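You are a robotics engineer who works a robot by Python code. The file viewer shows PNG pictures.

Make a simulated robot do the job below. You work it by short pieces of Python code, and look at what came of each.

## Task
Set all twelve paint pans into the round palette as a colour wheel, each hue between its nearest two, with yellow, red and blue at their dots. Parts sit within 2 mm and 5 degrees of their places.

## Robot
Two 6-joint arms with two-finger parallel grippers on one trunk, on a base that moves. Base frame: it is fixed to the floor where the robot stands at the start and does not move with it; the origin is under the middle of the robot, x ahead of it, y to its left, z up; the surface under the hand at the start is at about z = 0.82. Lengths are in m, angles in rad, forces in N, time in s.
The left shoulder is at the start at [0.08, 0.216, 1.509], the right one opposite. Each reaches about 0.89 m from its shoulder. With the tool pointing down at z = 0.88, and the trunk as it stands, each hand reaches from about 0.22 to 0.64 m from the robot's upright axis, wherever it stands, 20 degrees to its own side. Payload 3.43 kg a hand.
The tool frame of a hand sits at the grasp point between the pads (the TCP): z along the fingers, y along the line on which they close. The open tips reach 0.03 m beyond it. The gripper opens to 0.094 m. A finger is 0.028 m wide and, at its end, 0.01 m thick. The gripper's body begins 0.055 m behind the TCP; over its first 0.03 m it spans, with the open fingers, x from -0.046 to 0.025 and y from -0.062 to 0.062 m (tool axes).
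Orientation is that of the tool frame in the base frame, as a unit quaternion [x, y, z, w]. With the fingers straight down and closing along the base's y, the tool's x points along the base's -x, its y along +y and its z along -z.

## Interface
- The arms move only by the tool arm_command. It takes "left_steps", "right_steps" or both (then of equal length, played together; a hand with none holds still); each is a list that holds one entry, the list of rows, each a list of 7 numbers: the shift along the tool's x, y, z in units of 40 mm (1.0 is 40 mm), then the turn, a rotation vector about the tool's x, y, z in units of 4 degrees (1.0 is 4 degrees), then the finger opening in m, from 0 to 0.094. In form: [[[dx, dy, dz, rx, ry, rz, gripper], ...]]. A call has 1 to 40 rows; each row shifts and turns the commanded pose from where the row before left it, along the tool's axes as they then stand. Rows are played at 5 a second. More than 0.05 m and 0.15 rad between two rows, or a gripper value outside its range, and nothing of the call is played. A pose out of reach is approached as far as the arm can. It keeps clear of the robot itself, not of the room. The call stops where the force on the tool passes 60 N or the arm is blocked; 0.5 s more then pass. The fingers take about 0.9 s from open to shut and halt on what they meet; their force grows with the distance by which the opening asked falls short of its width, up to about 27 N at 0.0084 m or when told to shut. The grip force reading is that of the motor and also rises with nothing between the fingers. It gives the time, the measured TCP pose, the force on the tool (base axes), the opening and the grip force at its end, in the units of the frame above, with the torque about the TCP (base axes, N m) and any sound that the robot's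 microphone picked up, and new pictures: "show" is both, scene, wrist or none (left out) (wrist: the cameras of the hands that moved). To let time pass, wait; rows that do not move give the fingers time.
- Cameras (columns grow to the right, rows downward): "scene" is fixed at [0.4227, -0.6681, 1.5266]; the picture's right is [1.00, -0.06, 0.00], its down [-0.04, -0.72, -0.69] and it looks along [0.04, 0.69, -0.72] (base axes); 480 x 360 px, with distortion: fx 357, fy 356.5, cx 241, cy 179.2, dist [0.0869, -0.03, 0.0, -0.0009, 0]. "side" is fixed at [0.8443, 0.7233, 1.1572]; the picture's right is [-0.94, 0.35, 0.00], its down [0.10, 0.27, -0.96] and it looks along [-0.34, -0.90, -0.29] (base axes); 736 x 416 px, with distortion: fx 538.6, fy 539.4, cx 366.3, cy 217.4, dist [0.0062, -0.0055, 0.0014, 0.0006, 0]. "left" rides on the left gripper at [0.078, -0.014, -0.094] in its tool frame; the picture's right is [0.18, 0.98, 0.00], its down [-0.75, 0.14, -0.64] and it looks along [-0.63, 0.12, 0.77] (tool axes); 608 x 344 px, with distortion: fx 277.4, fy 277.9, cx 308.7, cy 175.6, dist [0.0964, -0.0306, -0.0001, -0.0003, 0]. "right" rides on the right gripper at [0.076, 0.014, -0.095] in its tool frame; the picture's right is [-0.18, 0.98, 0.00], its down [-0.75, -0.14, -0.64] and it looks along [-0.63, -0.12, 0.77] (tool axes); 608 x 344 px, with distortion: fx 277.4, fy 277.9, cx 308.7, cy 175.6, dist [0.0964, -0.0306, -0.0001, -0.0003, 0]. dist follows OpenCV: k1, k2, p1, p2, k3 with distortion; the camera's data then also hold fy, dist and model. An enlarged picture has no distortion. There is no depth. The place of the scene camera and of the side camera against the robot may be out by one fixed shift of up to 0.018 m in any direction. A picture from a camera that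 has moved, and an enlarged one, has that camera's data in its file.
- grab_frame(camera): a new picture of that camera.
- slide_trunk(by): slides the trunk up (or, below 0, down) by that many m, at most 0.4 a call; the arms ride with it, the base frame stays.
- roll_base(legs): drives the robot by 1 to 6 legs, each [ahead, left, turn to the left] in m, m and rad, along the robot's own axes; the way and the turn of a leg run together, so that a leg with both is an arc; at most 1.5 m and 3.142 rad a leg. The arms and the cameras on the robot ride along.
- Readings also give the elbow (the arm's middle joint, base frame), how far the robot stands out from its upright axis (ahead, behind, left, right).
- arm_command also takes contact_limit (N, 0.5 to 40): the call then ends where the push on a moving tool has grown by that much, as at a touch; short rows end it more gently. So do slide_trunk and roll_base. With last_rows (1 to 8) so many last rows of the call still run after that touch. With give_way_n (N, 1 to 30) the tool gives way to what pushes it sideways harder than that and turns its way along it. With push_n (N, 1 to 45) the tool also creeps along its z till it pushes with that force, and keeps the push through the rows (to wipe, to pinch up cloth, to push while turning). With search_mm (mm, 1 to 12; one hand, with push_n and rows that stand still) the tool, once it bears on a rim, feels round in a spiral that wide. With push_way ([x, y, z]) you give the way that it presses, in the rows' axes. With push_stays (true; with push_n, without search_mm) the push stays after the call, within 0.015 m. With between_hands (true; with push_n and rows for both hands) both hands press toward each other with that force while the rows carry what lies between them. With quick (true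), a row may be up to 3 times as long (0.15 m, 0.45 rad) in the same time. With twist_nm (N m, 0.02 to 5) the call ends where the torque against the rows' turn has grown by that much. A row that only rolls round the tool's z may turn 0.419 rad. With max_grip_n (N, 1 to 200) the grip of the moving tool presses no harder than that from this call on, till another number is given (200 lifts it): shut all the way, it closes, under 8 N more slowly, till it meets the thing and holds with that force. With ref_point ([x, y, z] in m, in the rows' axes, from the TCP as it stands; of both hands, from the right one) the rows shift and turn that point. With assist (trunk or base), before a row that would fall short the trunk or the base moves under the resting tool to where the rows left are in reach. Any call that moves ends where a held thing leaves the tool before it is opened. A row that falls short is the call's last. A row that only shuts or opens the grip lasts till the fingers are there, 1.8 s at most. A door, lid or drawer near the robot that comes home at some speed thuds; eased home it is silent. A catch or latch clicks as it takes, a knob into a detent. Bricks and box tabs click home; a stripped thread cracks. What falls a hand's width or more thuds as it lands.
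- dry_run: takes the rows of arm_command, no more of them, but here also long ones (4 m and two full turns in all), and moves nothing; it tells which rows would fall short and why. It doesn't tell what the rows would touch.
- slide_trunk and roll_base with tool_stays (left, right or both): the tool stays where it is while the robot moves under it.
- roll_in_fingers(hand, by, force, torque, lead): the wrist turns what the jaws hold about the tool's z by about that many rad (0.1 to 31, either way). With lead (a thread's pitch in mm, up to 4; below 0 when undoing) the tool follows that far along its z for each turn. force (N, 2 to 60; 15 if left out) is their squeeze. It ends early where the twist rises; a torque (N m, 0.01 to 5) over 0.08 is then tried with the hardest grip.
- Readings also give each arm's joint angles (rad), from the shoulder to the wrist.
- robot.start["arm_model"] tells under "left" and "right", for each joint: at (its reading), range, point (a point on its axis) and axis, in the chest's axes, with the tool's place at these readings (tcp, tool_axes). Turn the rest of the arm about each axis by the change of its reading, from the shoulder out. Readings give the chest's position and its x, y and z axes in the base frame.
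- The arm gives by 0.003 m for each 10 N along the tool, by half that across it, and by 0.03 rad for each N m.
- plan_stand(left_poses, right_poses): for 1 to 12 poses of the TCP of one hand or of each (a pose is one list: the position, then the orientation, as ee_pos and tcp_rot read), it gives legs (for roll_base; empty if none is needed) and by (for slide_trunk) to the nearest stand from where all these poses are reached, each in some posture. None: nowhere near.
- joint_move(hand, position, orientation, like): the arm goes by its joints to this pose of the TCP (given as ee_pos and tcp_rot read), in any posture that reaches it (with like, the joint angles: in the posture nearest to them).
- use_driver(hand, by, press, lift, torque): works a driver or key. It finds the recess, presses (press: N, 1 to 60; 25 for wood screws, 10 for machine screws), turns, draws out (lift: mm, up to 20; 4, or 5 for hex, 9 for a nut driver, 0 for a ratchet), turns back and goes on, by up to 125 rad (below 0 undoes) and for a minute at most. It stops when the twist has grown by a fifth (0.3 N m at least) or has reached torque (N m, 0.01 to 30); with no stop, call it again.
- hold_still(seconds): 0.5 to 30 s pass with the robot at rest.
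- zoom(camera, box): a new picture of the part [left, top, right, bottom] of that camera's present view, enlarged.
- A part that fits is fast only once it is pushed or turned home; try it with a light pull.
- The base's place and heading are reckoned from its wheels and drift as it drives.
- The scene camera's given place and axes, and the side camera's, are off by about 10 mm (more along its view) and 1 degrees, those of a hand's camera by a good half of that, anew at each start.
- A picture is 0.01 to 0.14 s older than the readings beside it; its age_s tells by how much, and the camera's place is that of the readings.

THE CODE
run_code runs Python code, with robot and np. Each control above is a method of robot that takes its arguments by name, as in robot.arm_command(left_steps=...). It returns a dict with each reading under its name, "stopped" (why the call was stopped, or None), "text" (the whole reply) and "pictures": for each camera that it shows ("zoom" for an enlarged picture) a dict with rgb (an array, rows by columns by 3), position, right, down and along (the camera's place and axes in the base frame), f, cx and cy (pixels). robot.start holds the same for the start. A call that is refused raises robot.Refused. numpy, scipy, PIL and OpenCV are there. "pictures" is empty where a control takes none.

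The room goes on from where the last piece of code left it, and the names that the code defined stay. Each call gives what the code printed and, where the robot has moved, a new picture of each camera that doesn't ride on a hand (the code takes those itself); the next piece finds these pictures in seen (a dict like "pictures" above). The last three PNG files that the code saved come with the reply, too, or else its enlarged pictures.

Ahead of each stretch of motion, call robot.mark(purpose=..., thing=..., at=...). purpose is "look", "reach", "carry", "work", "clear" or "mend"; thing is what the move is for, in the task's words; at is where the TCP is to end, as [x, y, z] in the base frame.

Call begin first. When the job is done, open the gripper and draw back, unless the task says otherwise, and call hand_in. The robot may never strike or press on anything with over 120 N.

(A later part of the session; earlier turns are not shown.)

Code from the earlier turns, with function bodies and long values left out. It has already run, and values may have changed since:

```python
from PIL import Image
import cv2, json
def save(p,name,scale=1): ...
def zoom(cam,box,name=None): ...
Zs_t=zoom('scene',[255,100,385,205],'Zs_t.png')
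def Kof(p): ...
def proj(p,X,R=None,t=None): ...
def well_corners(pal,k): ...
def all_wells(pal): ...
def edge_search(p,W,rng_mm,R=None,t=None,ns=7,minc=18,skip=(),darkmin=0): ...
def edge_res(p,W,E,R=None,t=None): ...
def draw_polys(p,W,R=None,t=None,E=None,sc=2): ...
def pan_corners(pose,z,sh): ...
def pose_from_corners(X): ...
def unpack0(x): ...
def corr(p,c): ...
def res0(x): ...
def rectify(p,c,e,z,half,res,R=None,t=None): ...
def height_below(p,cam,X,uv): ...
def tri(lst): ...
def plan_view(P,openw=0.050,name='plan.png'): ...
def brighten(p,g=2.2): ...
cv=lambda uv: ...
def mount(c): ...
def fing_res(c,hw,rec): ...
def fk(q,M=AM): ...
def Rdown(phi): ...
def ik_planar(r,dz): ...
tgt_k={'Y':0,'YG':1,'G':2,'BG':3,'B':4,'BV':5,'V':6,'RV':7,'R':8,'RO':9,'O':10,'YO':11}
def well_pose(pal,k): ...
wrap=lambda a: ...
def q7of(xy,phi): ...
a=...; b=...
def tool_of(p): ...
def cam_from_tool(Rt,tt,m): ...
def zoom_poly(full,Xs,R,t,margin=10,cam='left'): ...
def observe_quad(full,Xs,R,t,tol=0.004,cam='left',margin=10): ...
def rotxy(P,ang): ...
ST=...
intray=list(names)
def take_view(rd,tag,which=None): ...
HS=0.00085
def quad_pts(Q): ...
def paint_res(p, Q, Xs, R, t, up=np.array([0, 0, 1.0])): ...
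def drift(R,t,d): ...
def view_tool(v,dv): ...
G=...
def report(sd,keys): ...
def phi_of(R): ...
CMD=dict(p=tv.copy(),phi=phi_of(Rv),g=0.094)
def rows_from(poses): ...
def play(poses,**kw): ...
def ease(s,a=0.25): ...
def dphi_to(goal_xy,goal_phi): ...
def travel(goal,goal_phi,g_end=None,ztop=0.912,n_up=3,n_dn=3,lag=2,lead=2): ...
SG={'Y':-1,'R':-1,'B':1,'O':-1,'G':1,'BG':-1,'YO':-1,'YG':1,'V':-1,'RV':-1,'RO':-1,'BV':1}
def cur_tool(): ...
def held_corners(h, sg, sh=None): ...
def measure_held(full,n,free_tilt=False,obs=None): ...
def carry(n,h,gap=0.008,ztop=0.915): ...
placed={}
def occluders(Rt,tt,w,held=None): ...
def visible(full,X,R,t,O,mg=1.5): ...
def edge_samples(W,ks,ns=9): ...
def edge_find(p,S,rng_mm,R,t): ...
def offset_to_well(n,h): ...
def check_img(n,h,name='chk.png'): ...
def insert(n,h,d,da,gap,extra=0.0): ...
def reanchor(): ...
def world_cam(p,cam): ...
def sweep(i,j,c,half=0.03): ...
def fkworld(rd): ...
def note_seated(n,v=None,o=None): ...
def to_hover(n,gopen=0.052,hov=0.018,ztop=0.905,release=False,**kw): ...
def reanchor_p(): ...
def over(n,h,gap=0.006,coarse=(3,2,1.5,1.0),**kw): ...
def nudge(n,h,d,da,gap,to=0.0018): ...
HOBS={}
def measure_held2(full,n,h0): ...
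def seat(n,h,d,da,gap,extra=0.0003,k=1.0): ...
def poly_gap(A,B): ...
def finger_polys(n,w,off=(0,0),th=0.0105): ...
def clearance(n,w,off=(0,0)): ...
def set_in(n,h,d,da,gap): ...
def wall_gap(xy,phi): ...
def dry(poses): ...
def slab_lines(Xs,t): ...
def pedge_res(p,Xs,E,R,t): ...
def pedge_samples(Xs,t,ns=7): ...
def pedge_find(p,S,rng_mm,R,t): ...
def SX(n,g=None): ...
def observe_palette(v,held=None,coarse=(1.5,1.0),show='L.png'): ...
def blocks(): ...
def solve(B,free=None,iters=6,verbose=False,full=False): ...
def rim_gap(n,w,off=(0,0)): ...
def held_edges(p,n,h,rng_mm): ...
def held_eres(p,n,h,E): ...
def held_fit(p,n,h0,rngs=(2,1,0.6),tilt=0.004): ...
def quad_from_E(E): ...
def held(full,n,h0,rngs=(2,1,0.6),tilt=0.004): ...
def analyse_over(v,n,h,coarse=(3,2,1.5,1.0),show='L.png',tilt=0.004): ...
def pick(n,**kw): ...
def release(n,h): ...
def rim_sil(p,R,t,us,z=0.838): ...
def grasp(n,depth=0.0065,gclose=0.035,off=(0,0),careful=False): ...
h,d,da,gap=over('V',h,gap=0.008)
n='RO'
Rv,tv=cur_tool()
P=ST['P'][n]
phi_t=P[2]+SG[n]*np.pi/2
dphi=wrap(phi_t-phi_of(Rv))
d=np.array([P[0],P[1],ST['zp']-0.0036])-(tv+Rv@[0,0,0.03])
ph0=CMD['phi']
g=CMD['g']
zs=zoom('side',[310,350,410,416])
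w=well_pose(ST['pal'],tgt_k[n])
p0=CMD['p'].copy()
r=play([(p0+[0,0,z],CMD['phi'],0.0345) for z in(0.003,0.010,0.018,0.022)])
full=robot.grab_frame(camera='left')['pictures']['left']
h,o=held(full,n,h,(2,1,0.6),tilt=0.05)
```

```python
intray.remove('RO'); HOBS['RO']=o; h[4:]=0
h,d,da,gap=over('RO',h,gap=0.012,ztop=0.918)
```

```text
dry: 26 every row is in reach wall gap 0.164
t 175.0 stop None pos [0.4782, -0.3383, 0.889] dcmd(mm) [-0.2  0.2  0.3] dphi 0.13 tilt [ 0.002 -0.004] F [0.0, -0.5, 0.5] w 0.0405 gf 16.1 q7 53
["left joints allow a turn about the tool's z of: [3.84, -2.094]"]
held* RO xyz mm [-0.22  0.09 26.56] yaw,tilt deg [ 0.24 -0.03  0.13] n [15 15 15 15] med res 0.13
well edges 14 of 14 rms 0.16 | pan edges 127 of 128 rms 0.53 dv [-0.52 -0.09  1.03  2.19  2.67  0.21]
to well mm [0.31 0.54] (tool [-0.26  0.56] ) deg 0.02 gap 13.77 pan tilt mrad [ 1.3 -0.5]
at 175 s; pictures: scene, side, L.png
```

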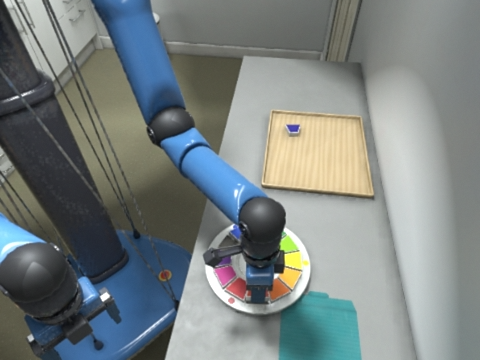

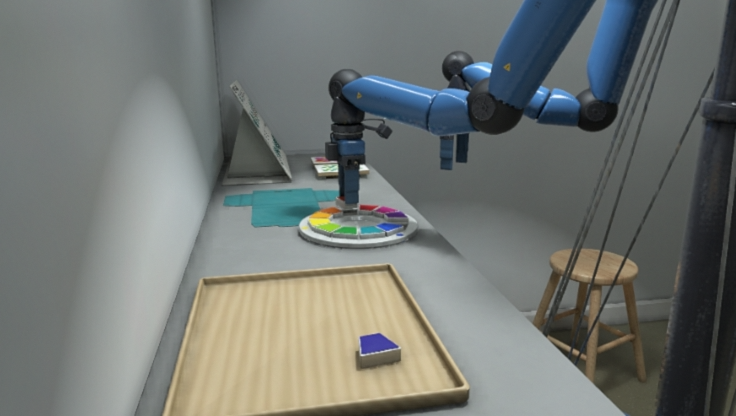

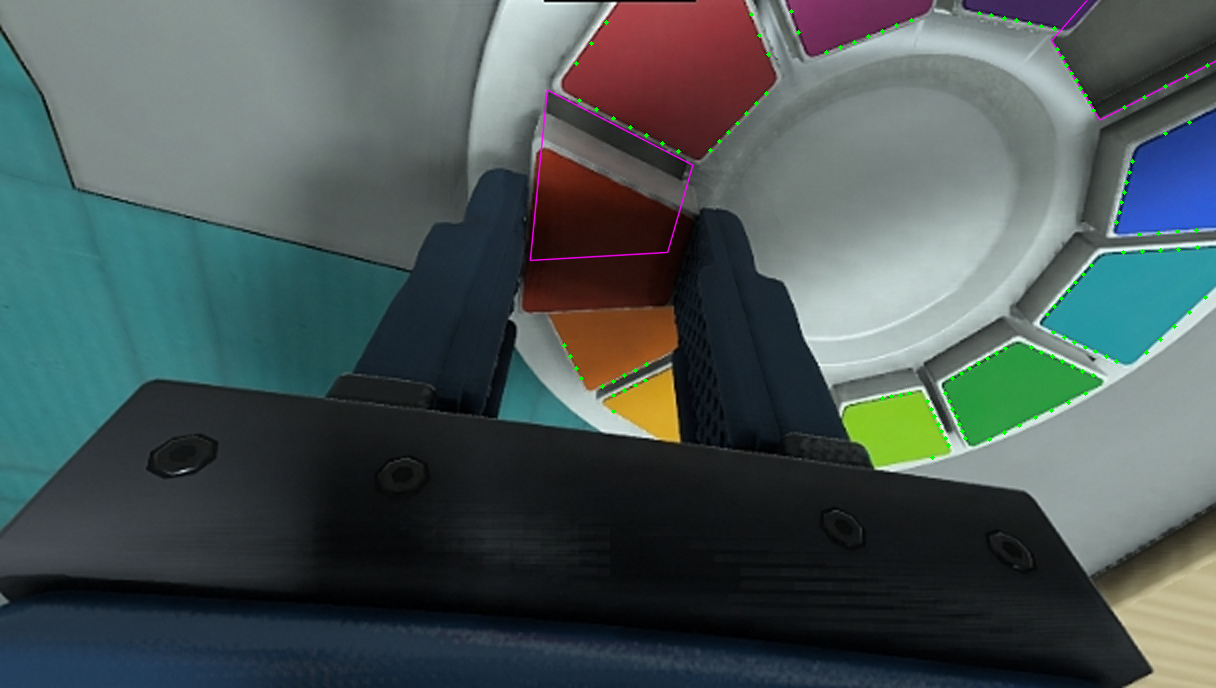

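```python
set_in('RO',h,d,da,gap)
r,v=to_hover('BV',gopen=0.053)
```

```text
t 175.8 stop None pos [0.4782, -0.3384, 0.8775] dcmd(mm) [-0.5 -0.4  0.8] dphi 0.10 tilt [-0.    -0.002] F [0.0, -0.3, -0.4] w 0.0405 gf 15.8 q7 53
["left joints allow a turn about the tool's z of: [3.84, -2.094]"]
held* RO xyz mm [-0.21  0.09 26.54] yaw,tilt deg [ 0.22 -0.03  0.1 ] n [15 15 15 15] med res 0.09
well edges 12 of 12 rms 0.14 | pan edges 110 of 111 rms 0.5 dv [-0.4   0.15  0.44  2.44  1.87  0.04]
to well mm [-0.05 -0.15] (tool [ 0.04 -0.16] ) deg -0.03 gap 0.55 pan tilt mrad [ 2.3 -0.7]
t 177.1 stop None pos [0.479, -0.3384, 0.8711] dcmd(mm) [ 0.3 -0.2  2. ] dphi 0.13 tilt [ 0.002 -0.004] F [0.1, 0.3, 0.4] w 0.0405 gf 15.8 q7 53
["left joints allow a turn about the tool's z of: [3.84, -2.094]"]
held* RO xyz mm [-0.22  0.09 26.51] yaw,tilt deg [ 0.22 -0.03  0.09] n [15 15 15 15] med res 0.1
well edges 10 of 10 rms 0.13 | pan edges 96 of 96 rms 0.58 dv [-0.7   0.11 -1.27  2.09  2.47  1.11]
to well mm [-0.19  0.42] (tool [0.22 0.4 ] ) deg 0.02 gap -6.72 pan tilt mrad [1.8 1.5]
t 177.9 stop None pos [0.4785, -0.3393, 0.8692] dcmd(mm) [ 0.1 -0.4 -0.9] dphi 0.13 tilt [ 0.002 -0.004] F [0.0, -0.7, 0.3] w 0.0493 gf 0.2 q7 53
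["left joints allow a turn about the tool's z of: [3.84, -2.094]"]
held* RO xyz mm [-0.04  0.18 26.22] yaw,tilt deg [ 0.15 -0.06 -0.01] n [15 15 15 15] med res 0.05
well edges 10 of 10 rms 0.14 | pan edges 99 of 99 rms 0.59 dv [-0.3   0.37  0.34  2.16  1.82 -2.18]
to well mm [-0.22  0.59] (tool [0.27 0.57] ) deg -0.03 gap -7.03 pan tilt mrad [-0.9  0.7]
released RO rms 0.319 pal [ 485.53 -259.78  -89.19  833.03]
dry: 22 every row is in reach wall gap 0.199
t 182.7 stop None pos [0.6392, 0.2088, 0.8874] dcmd(mm) [-0.5  2.  -2.4] dphi -0.13 tilt [-0.006 -0.006] F [0.9, -0.2, -0.1] w 0.0536 gf 0.0 q7 -20
["left joints allow a turn about the tool's z of: [2.618, -3.316]"]
seen ['BV'] rms 0.345
m [-8.76  3.68 -3.02  1.08 -1.38 -3.28] +- 
zp [841.79] +- 
v57 [-0.26 -0.21  1.4  -0.45 -3.26 -0.05] +- [0.16 0.17 0.22 3.43 3.27 1.56]
P_BV [ 639.73  206.79 1529.11] +- [0.02 0.02 0.99]
BA tool - cmd mm [-0.33  1.49 -0.82] tilt [-1.  -4.9]
at 183 s; pictures: scene, side, L.png
```

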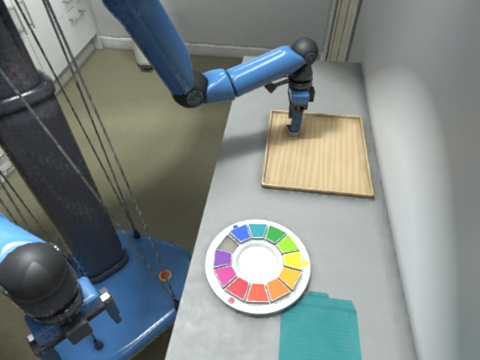

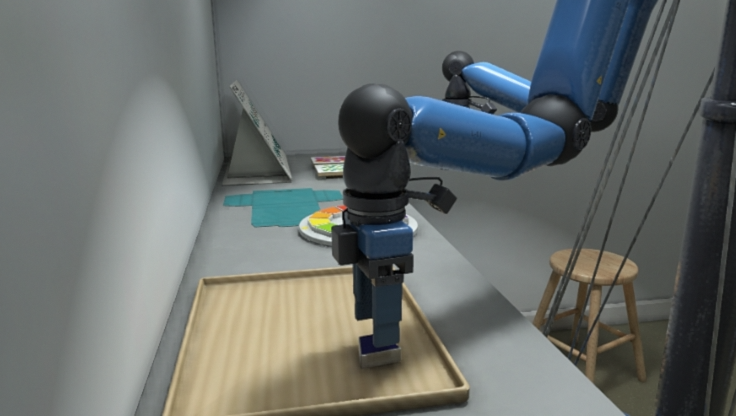

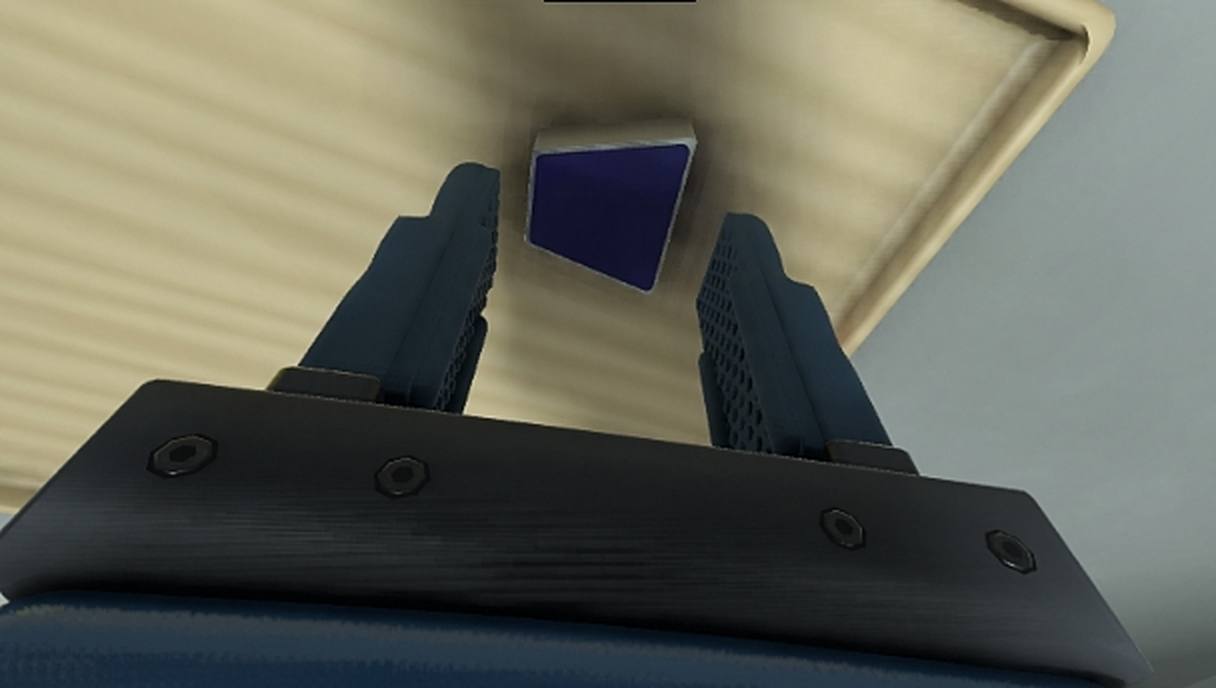

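```python
h=pick('BV',depth=0.007)
h,d,da,gap=over('BV',h,gap=0.011)
```

```text
grasp corr mm [  0.36  -1.35 -24.18] deg 0.1
t 184.7 stop None pos [0.6379, 0.2077, 0.8653] dcmd(mm) [-1.9  0.8  0.5] dphi 0.11 tilt [-0.002 -0.006] F [1.2, 1.0, 0.8] w 0.0406 gf 15.5 q7 -20
["left joints allow a turn about the tool's z of: [2.618, -3.316]"]
held* BV xyz mm [-1.2   0.08 23.97] yaw,tilt deg [ 0.05 -0.02  0.38] n [15 15 15 15] med res 0.18
dry: 20 every row is in reach wall gap 0.199
t 189.2 stop None pos [0.42, -0.2173, 0.8857] dcmd(mm) [-0.3 -1.9  0.4] dphi 0.08 tilt [0. 0.] F [0.6, 0.0, -0.9] w 0.0405 gf 15.9 q7 110
["left joints allow a turn about the tool's z of: [4.887, -1.047]"]
held* BV xyz mm [-1.26  0.12 23.95] yaw,tilt deg [ 0.02 -0.04  0.19] n [15 15 15 15] med res 0.13
well edges 0 of 0 rms 0.0 | pan edges 73 of 73 rms 0.48 dv [-0.11 -0.05  0.81  2.15  3.15 -0.48]
to well mm [0.26 1.15] (tool [-1.09  0.45] ) deg -0.01 gap 12.52 pan tilt mrad [ 0.6 -3. ]
at 189 s; pictures: scene, side, L.png
```

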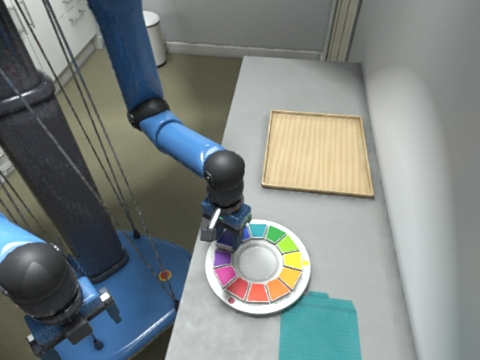

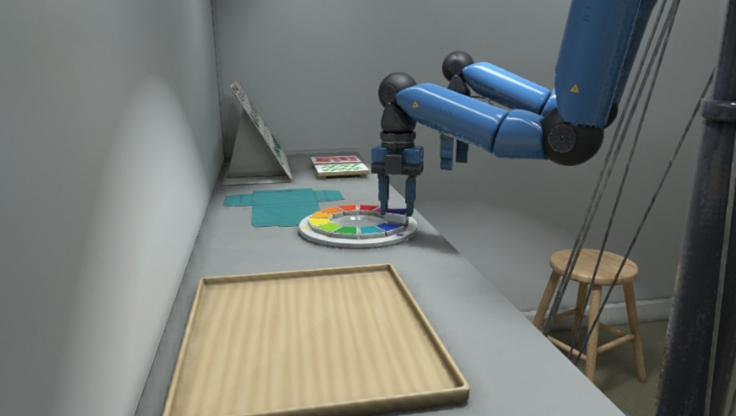

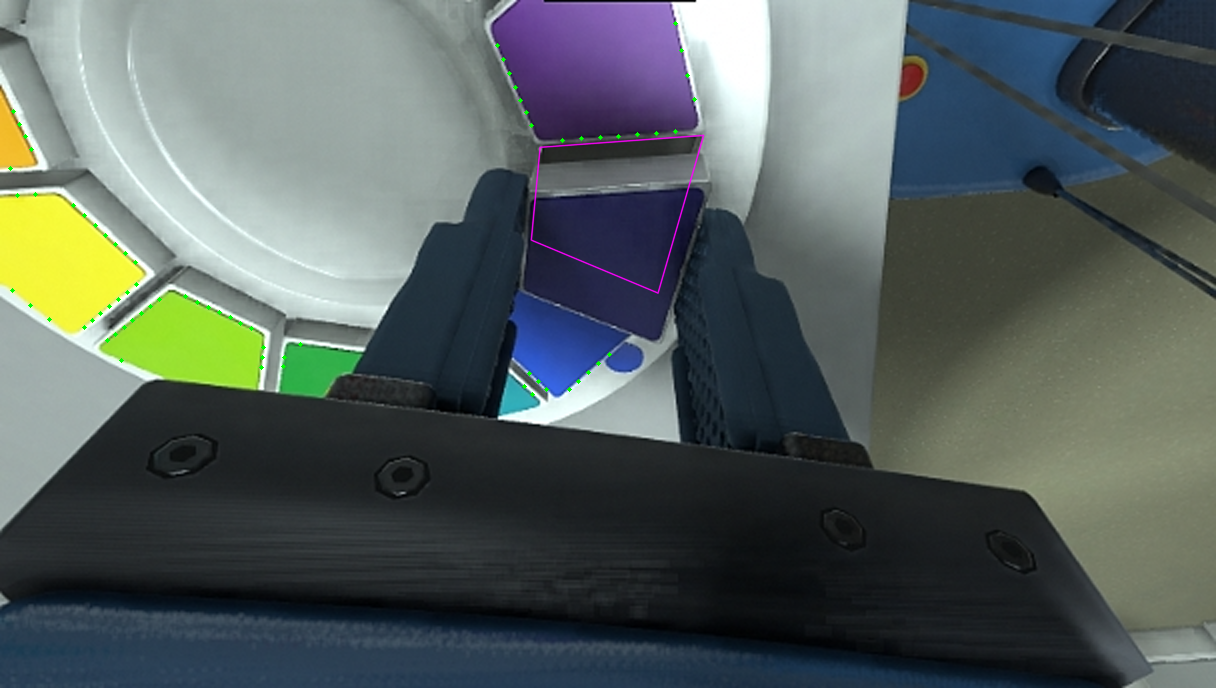

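```python
set_in('BV',h,d,da,gap)
```

```text
t 190.0 stop None pos [0.4206, -0.2146, 0.8753] dcmd(mm) [ 0.1 -0.4  0.7] dphi 0.10 tilt [0. 0.] F [0.0, 0.3, -0.2] w 0.0405 gf 15.6 q7 110
["left joints allow a turn about the tool's z of: [4.887, -1.047]"]
held* BV xyz mm [-1.28  0.11 23.98] yaw,tilt deg [ 0.03 -0.03  0.18] n [15 15 15 15] med res 0.12
well edges 0 of 0 rms 0.0 | pan edges 61 of 61 rms 0.51 dv [-0.3  -0.91  0.68  5.59  0.92 -0.81]
to well mm [-0.74 -0.64] (tool [0.95 0.24] ) deg 0.02 gap 1.92 pan tilt mrad [ 1.1 -4.3]
t 191.3 stop None pos [0.4197, -0.2167, 0.8673] dcmd(mm) [-0.1 -1.9  1.7] dphi 0.08 tilt [0. 0.] F [-2.3, -1.6, 0.0] w 0.0405 gf 15.8 q7 110
["left joints allow a turn about the tool's z of: [4.887, -1.047]"]
held* BV xyz mm [-1.3   0.12 23.97] yaw,tilt deg [ 0.02 -0.03  0.12] n [15 15 15 15] med res 0.12
well edges 0 of 0 rms 0.0 | pan edges 51 of 51 rms 0.6 dv [-0.08  0.31  0.01  3.33 -0.36 -2.42]
to well mm [-0.49  0.05] (tool [0.24 0.43] ) deg 0.07 gap -6.94 pan tilt mrad [ 2.  -3.3]
t 192.1 stop None pos [0.4199, -0.2167, 0.867] dcmd(mm) [-0.9 -1.  -0.4] dphi 0.08 tilt [0.002 0.001] F [-0.1, -0.3, 0.5] w 0.0491 gf 0.0 q7 110
["left joints allow a turn about the tool's z of: [4.887, -1.047]"]
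held* BV xyz mm [-0.99  0.46 23.72] yaw,tilt deg [-0.08  0.11  0.31] n [15 15 15 15] med res 0.04
well edges 0 of 0 rms 0.0 | pan edges 52 of 52 rms 0.56 dv [ 0.09  0.39 -0.08  3.53  0.07 -2.87]
to well mm [-0.41  0.12] (tool [0.14 0.4 ] ) deg -0.03 gap -7.1 pan tilt mrad [1.9 1. ]
released BV rms 0.323 pal [ 485.53 -259.76  -89.2   833.  ]
at 192 s; pictures: scene, side, L.png
```

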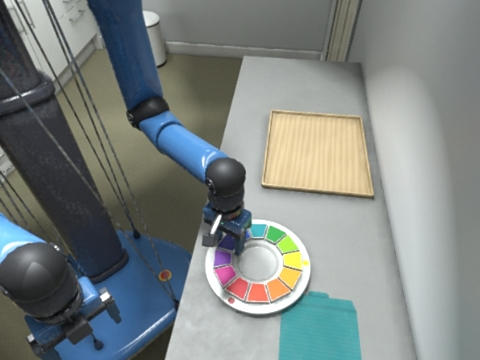

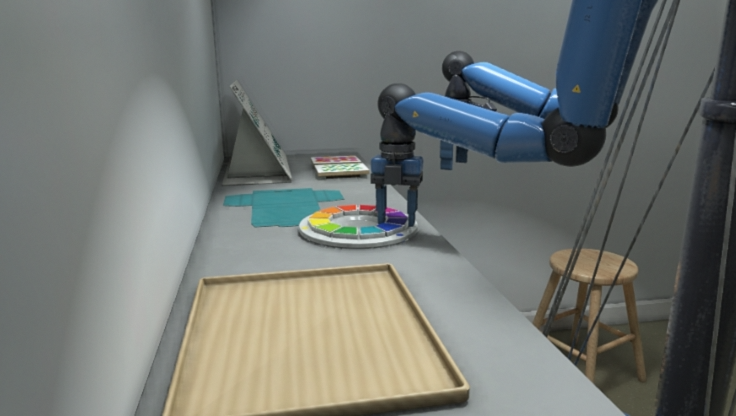

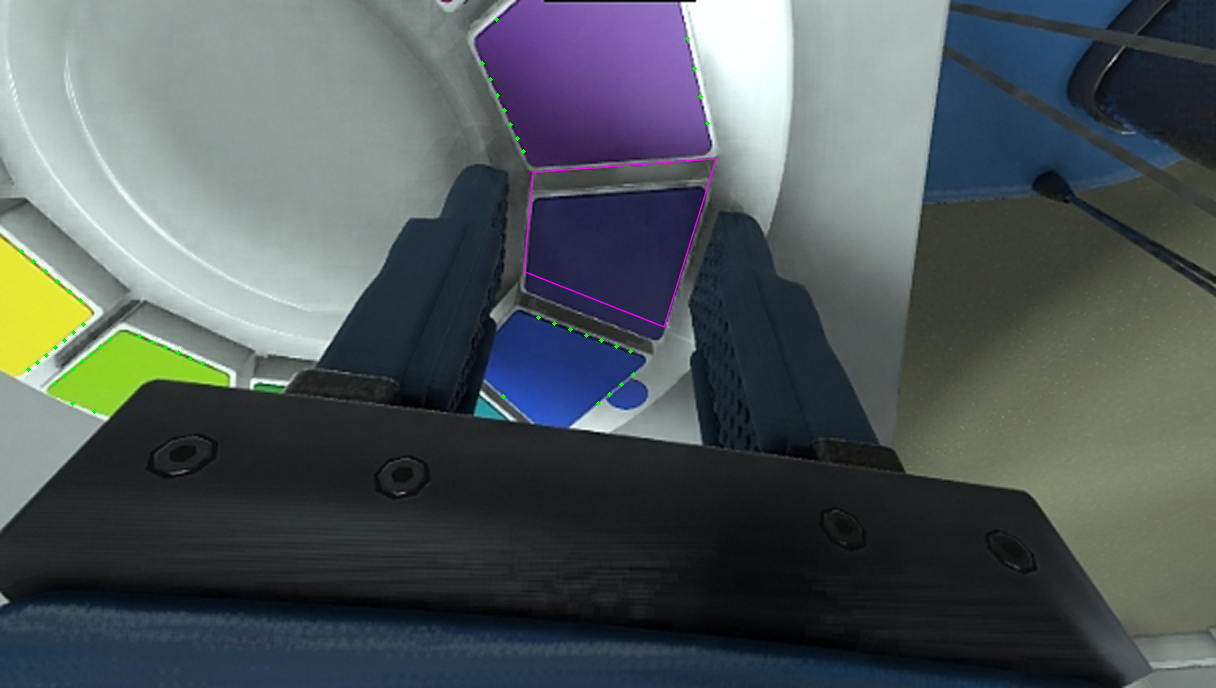

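```python
p0=CMD['p'].copy(); goal=np.array([0.635,-0.04,0.96]); poses=[]; N=14
for i in range(1,N+1):
    s=float(ease((i-2)/(N-2)))
    z=p0[2]+(0.91-p0[2])*float(ease(i/4,.5))+(goal[2]-0.91)*s
    poses.append((np.r_[p0[:2]+s*(goal[:2]-p0[:2]),z],CMD['phi'],CMD['g'] if i<=3 else 0.094))
dry(poses)
robot.mark(purpose='clear',thing='round palette',at=[float(x) for x in goal])
r=play(poses)
Fs=zoom('scene',[195,210,325,320]); Fd=zoom('side',[285,180,435,265])
save(Fs,'Fs.png',2); save(Fd,'Fd.png',2)
Ft=zoom('scene',[255,100,385,205])
for n in sorted(placed,key=lambda n:tgt_k[n]):
    w=well_pose(ST['pal'],tgt_k[n]); e=G['S_'+n]-w
    R,t=world_cam(Fd,'side'); U=proj(Fd,[[*w[:2],G['zs'][0]+HS]],R,t)[0].astype(int); c=np.asarray(Fd['rgb'])[U[1]-2:U[1]+3,U[0]-4:U[0]+5].reshape(-1,3).mean(0)
    hue=cv2.cvtColor((c/255).astype(np.float32)[None,None],cv2.COLOR_RGB2HSV)[0,0,0]
    out=[]
    for cam,p in(('scene',Fs),('side',Fd)):
        R,t=world_cam(p,cam); X=SX(n); E=pedge_find(p,pedge_samples(X,t),1.5,R,t); rr=pedge_res(p,X,E,R,t); out.append('%s n%d med %.2f px'%(cam,len(E),np.median(abs(rr))))
    print('%2d %-3s hue %3.0f off %.2f mm %.2f deg'%(tgt_k[n],n,hue,np.linalg.norm(e[:2])*1e3,np.degrees(wrap(e[2]))),out)
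a=np.asarray(Zs_t['rgb']).astype(np.uint8); b=np.asarray(Ft['rgb']).astype(np.uint8); Image.fromarray(np.hstack([a,b])).save('tray.png')
```

```text
dry: 14 left hand would fall short: row 11 (row 11: joint 5 at its end (1 is at the shoulder); short by 0.011 m and 0.0 rad; the last pose is in reach with the trunk moved by 0.05 m; with assist the robot loo wall gap 0.144
Traceback (most recent call last):
  File "code61", line 7, in <module>
    dry(poses)
    ~~~^^^^^^^
  File "code37", line 13, in dry
    assert 'every row is in reach' in r['text'] and wg>0.008
           ^^^^^^^^^^^^^^^^^^^^^^^^^^^^^^^^^^^^^^^^^^^^^^^^^
AssertionError
at 192 s; pictures: scene, side
```

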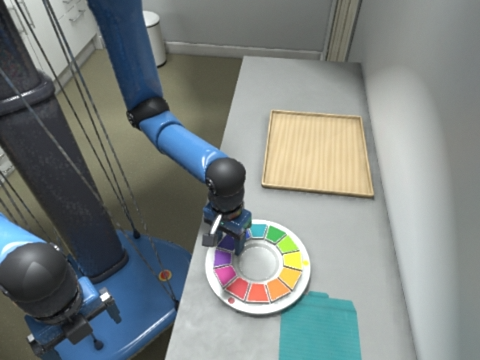

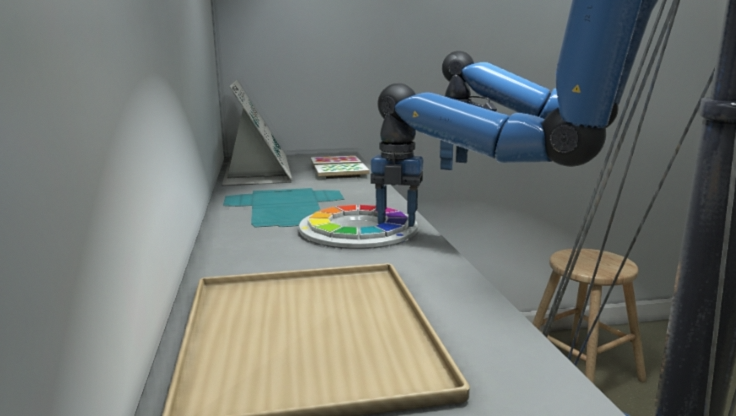

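```python
p0=CMD['p'].copy(); goal=np.array([0.68,-0.04,0.945]); poses=[]; N=14
for i in range(1,N+1):
    s=float(ease((i-2)/(N-2)))
    z=p0[2]+(0.91-p0[2])*float(ease(i/4,.5))+(goal[2]-0.91)*s
    poses.append((np.r_[p0[:2]+s*(goal[:2]-p0[:2]),z],CMD['phi'],CMD['g'] if i<=3 else 0.094))
dry(poses)
robot.mark(purpose='clear',thing='round palette',at=[float(x) for x in goal])
r=play(poses)
Fs=zoom('scene',[195,210,325,320]); Fd=zoom('side',[285,180,435,265])
save(Fs,'Fs.png',2); save(Fd,'Fd.png',2)
Ft=zoom('scene',[255,100,385,205])
for n in sorted(placed,key=lambda n:tgt_k[n]):
    w=well_pose(ST['pal'],tgt_k[n]); e=G['S_'+n]-w
    R,t=world_cam(Fd,'side'); U=proj(Fd,[[*w[:2],G['zs'][0]+HS]],R,t)[0].astype(int); c=np.asarray(Fd['rgb'])[U[1]-2:U[1]+3,U[0]-4:U[0]+5].reshape(-1,3).mean(0)
    hue=cv2.cvtColor((c/255).astype(np.float32)[None,None],cv2.COLOR_RGB2HSV)[0,0,0]
    out=[]
    for cam,p in(('scene',Fs),('side',Fd)):
        R,t=world_cam(p,cam); X=SX(n); E=pedge_find(p,pedge_samples(X,t),1.5,R,t)
        out.append('%s n%d med %.2f px'%(cam,len(E),np.median(abs(pedge_res(p,X,E,R,t))) if len(E) else -1))
    print('%2d %-3s hue %3.0f off %.2f mm %.2f deg'%(tgt_k[n],n,hue,np.linalg.norm(e[:2])*1e3,np.degrees(wrap(e[2]))),out)
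a=np.asarray(Zs_t['rgb']).astype(np.uint8); b=np.asarray(Ft['rgb']).astype(np.uint8); Image.fromarray(np.hstack([a,b])).save('tray.png')
```

```text
dry: 14 every row is in reach wall gap 0.099
t 195.2 stop None pos [0.6782, -0.0392, 0.945] dcmd(mm) [-1.8  0.8  0. ] dphi 0.08 tilt [-0.001 -0.003] F [-0.1, 0.1, -0.7] w 0.0934 gf 0.0 q7 69
["left joints allow a turn about the tool's z of: [4.189, -1.745]"]
 0 Y   hue 204 off 0.34 mm 0.06 deg ['scene n28 med 0.60 px', 'side n18 med 0.46 px']
 1 YG  hue  83 off 0.29 mm 0.07 deg ['scene n28 med 1.06 px', 'side n19 med 0.92 px']
 2 G   hue 131 off 0.38 mm 0.19 deg ['scene n28 med 1.10 px', 'side n28 med 1.08 px']
 3 BG  hue 186 off 0.46 mm -0.05 deg ['scene n28 med 0.90 px', 'side n28 med 0.56 px']
 4 B   hue 225 off 0.42 mm -0.00 deg ['scene n28 med 0.82 px', 'side n28 med 0.43 px']
 5 BV  hue 242 off 0.49 mm 0.01 deg ['scene n28 med 0.98 px', 'side n28 med 0.88 px']
 6 V   hue 272 off 0.42 mm 0.08 deg ['scene n28 med 0.78 px', 'side n28 med 0.86 px']
 7 RV  hue 322 off 0.43 mm 0.04 deg ['scene n28 med 0.67 px', 'side n28 med 0.86 px']
 8 R   hue 357 off 0.56 mm 0.07 deg ['scene n28 med 0.58 px', 'side n28 med 0.85 px']
 9 RO  hue  11 off 0.63 mm 0.04 deg ['scene n28 med 0.62 px', 'side n28 med 1.12 px']
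10 O   hue  27 off 0.21 mm -0.46 deg ['scene n28 med 0.76 px', 'side n20 med 1.21 px']
11 YO  hue 204 off 0.26 mm 0.27 deg ['scene n28 med 0.65 px', 'side n17 med 0.97 px']
at 195 s; pictures: scene, side, Fs.png, Fd.png, tray.png
```

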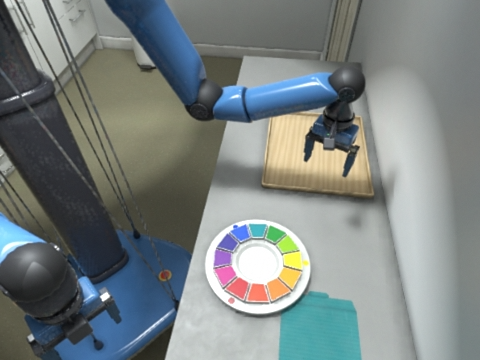

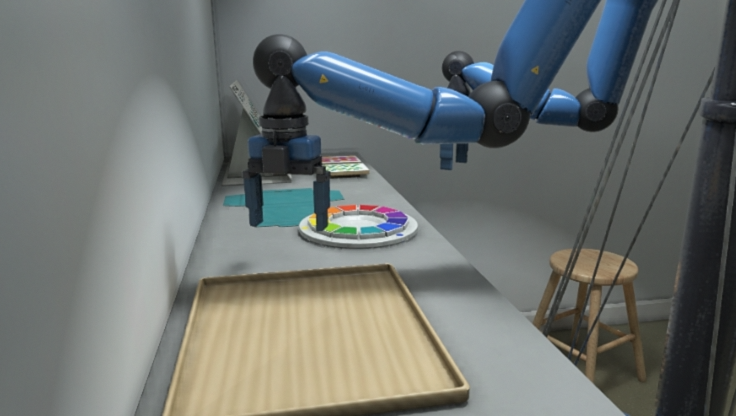

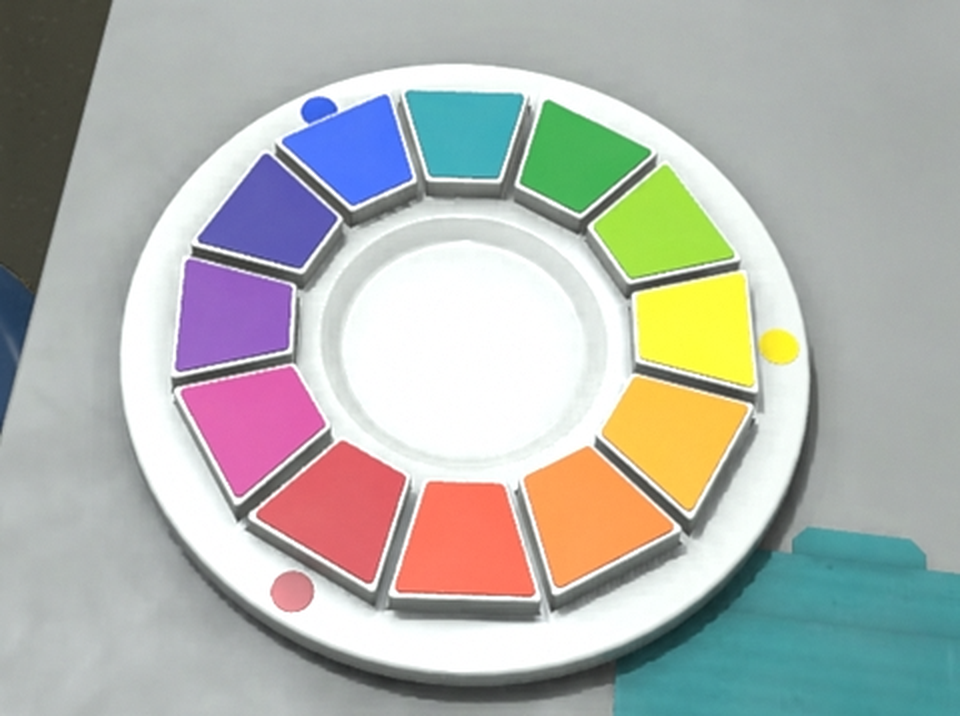

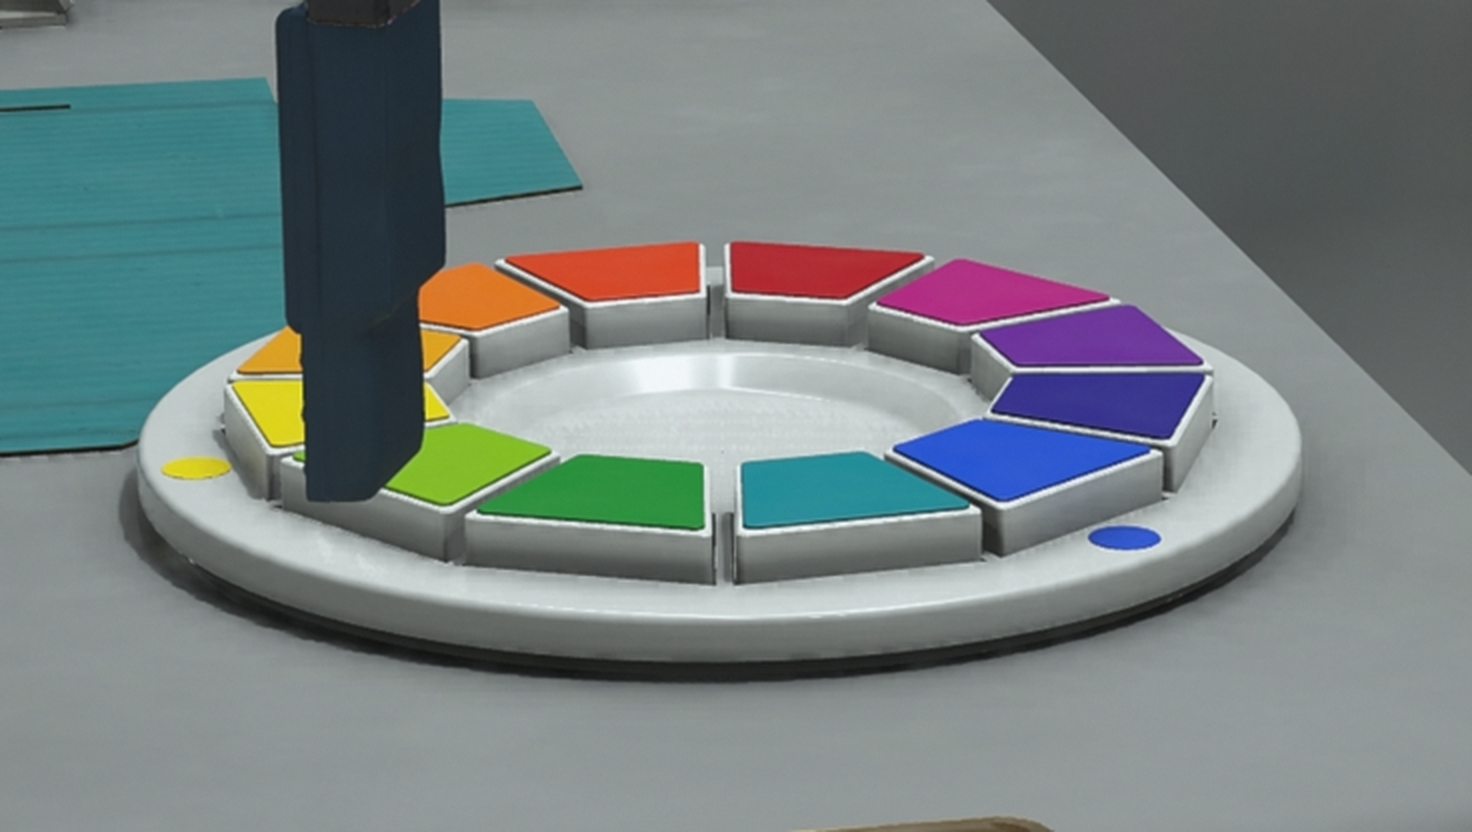

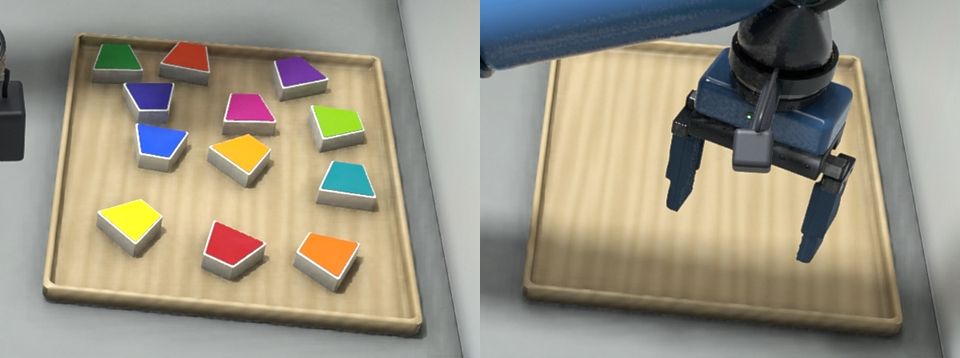

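Request:
hand_in()

```text
Handed in.
```

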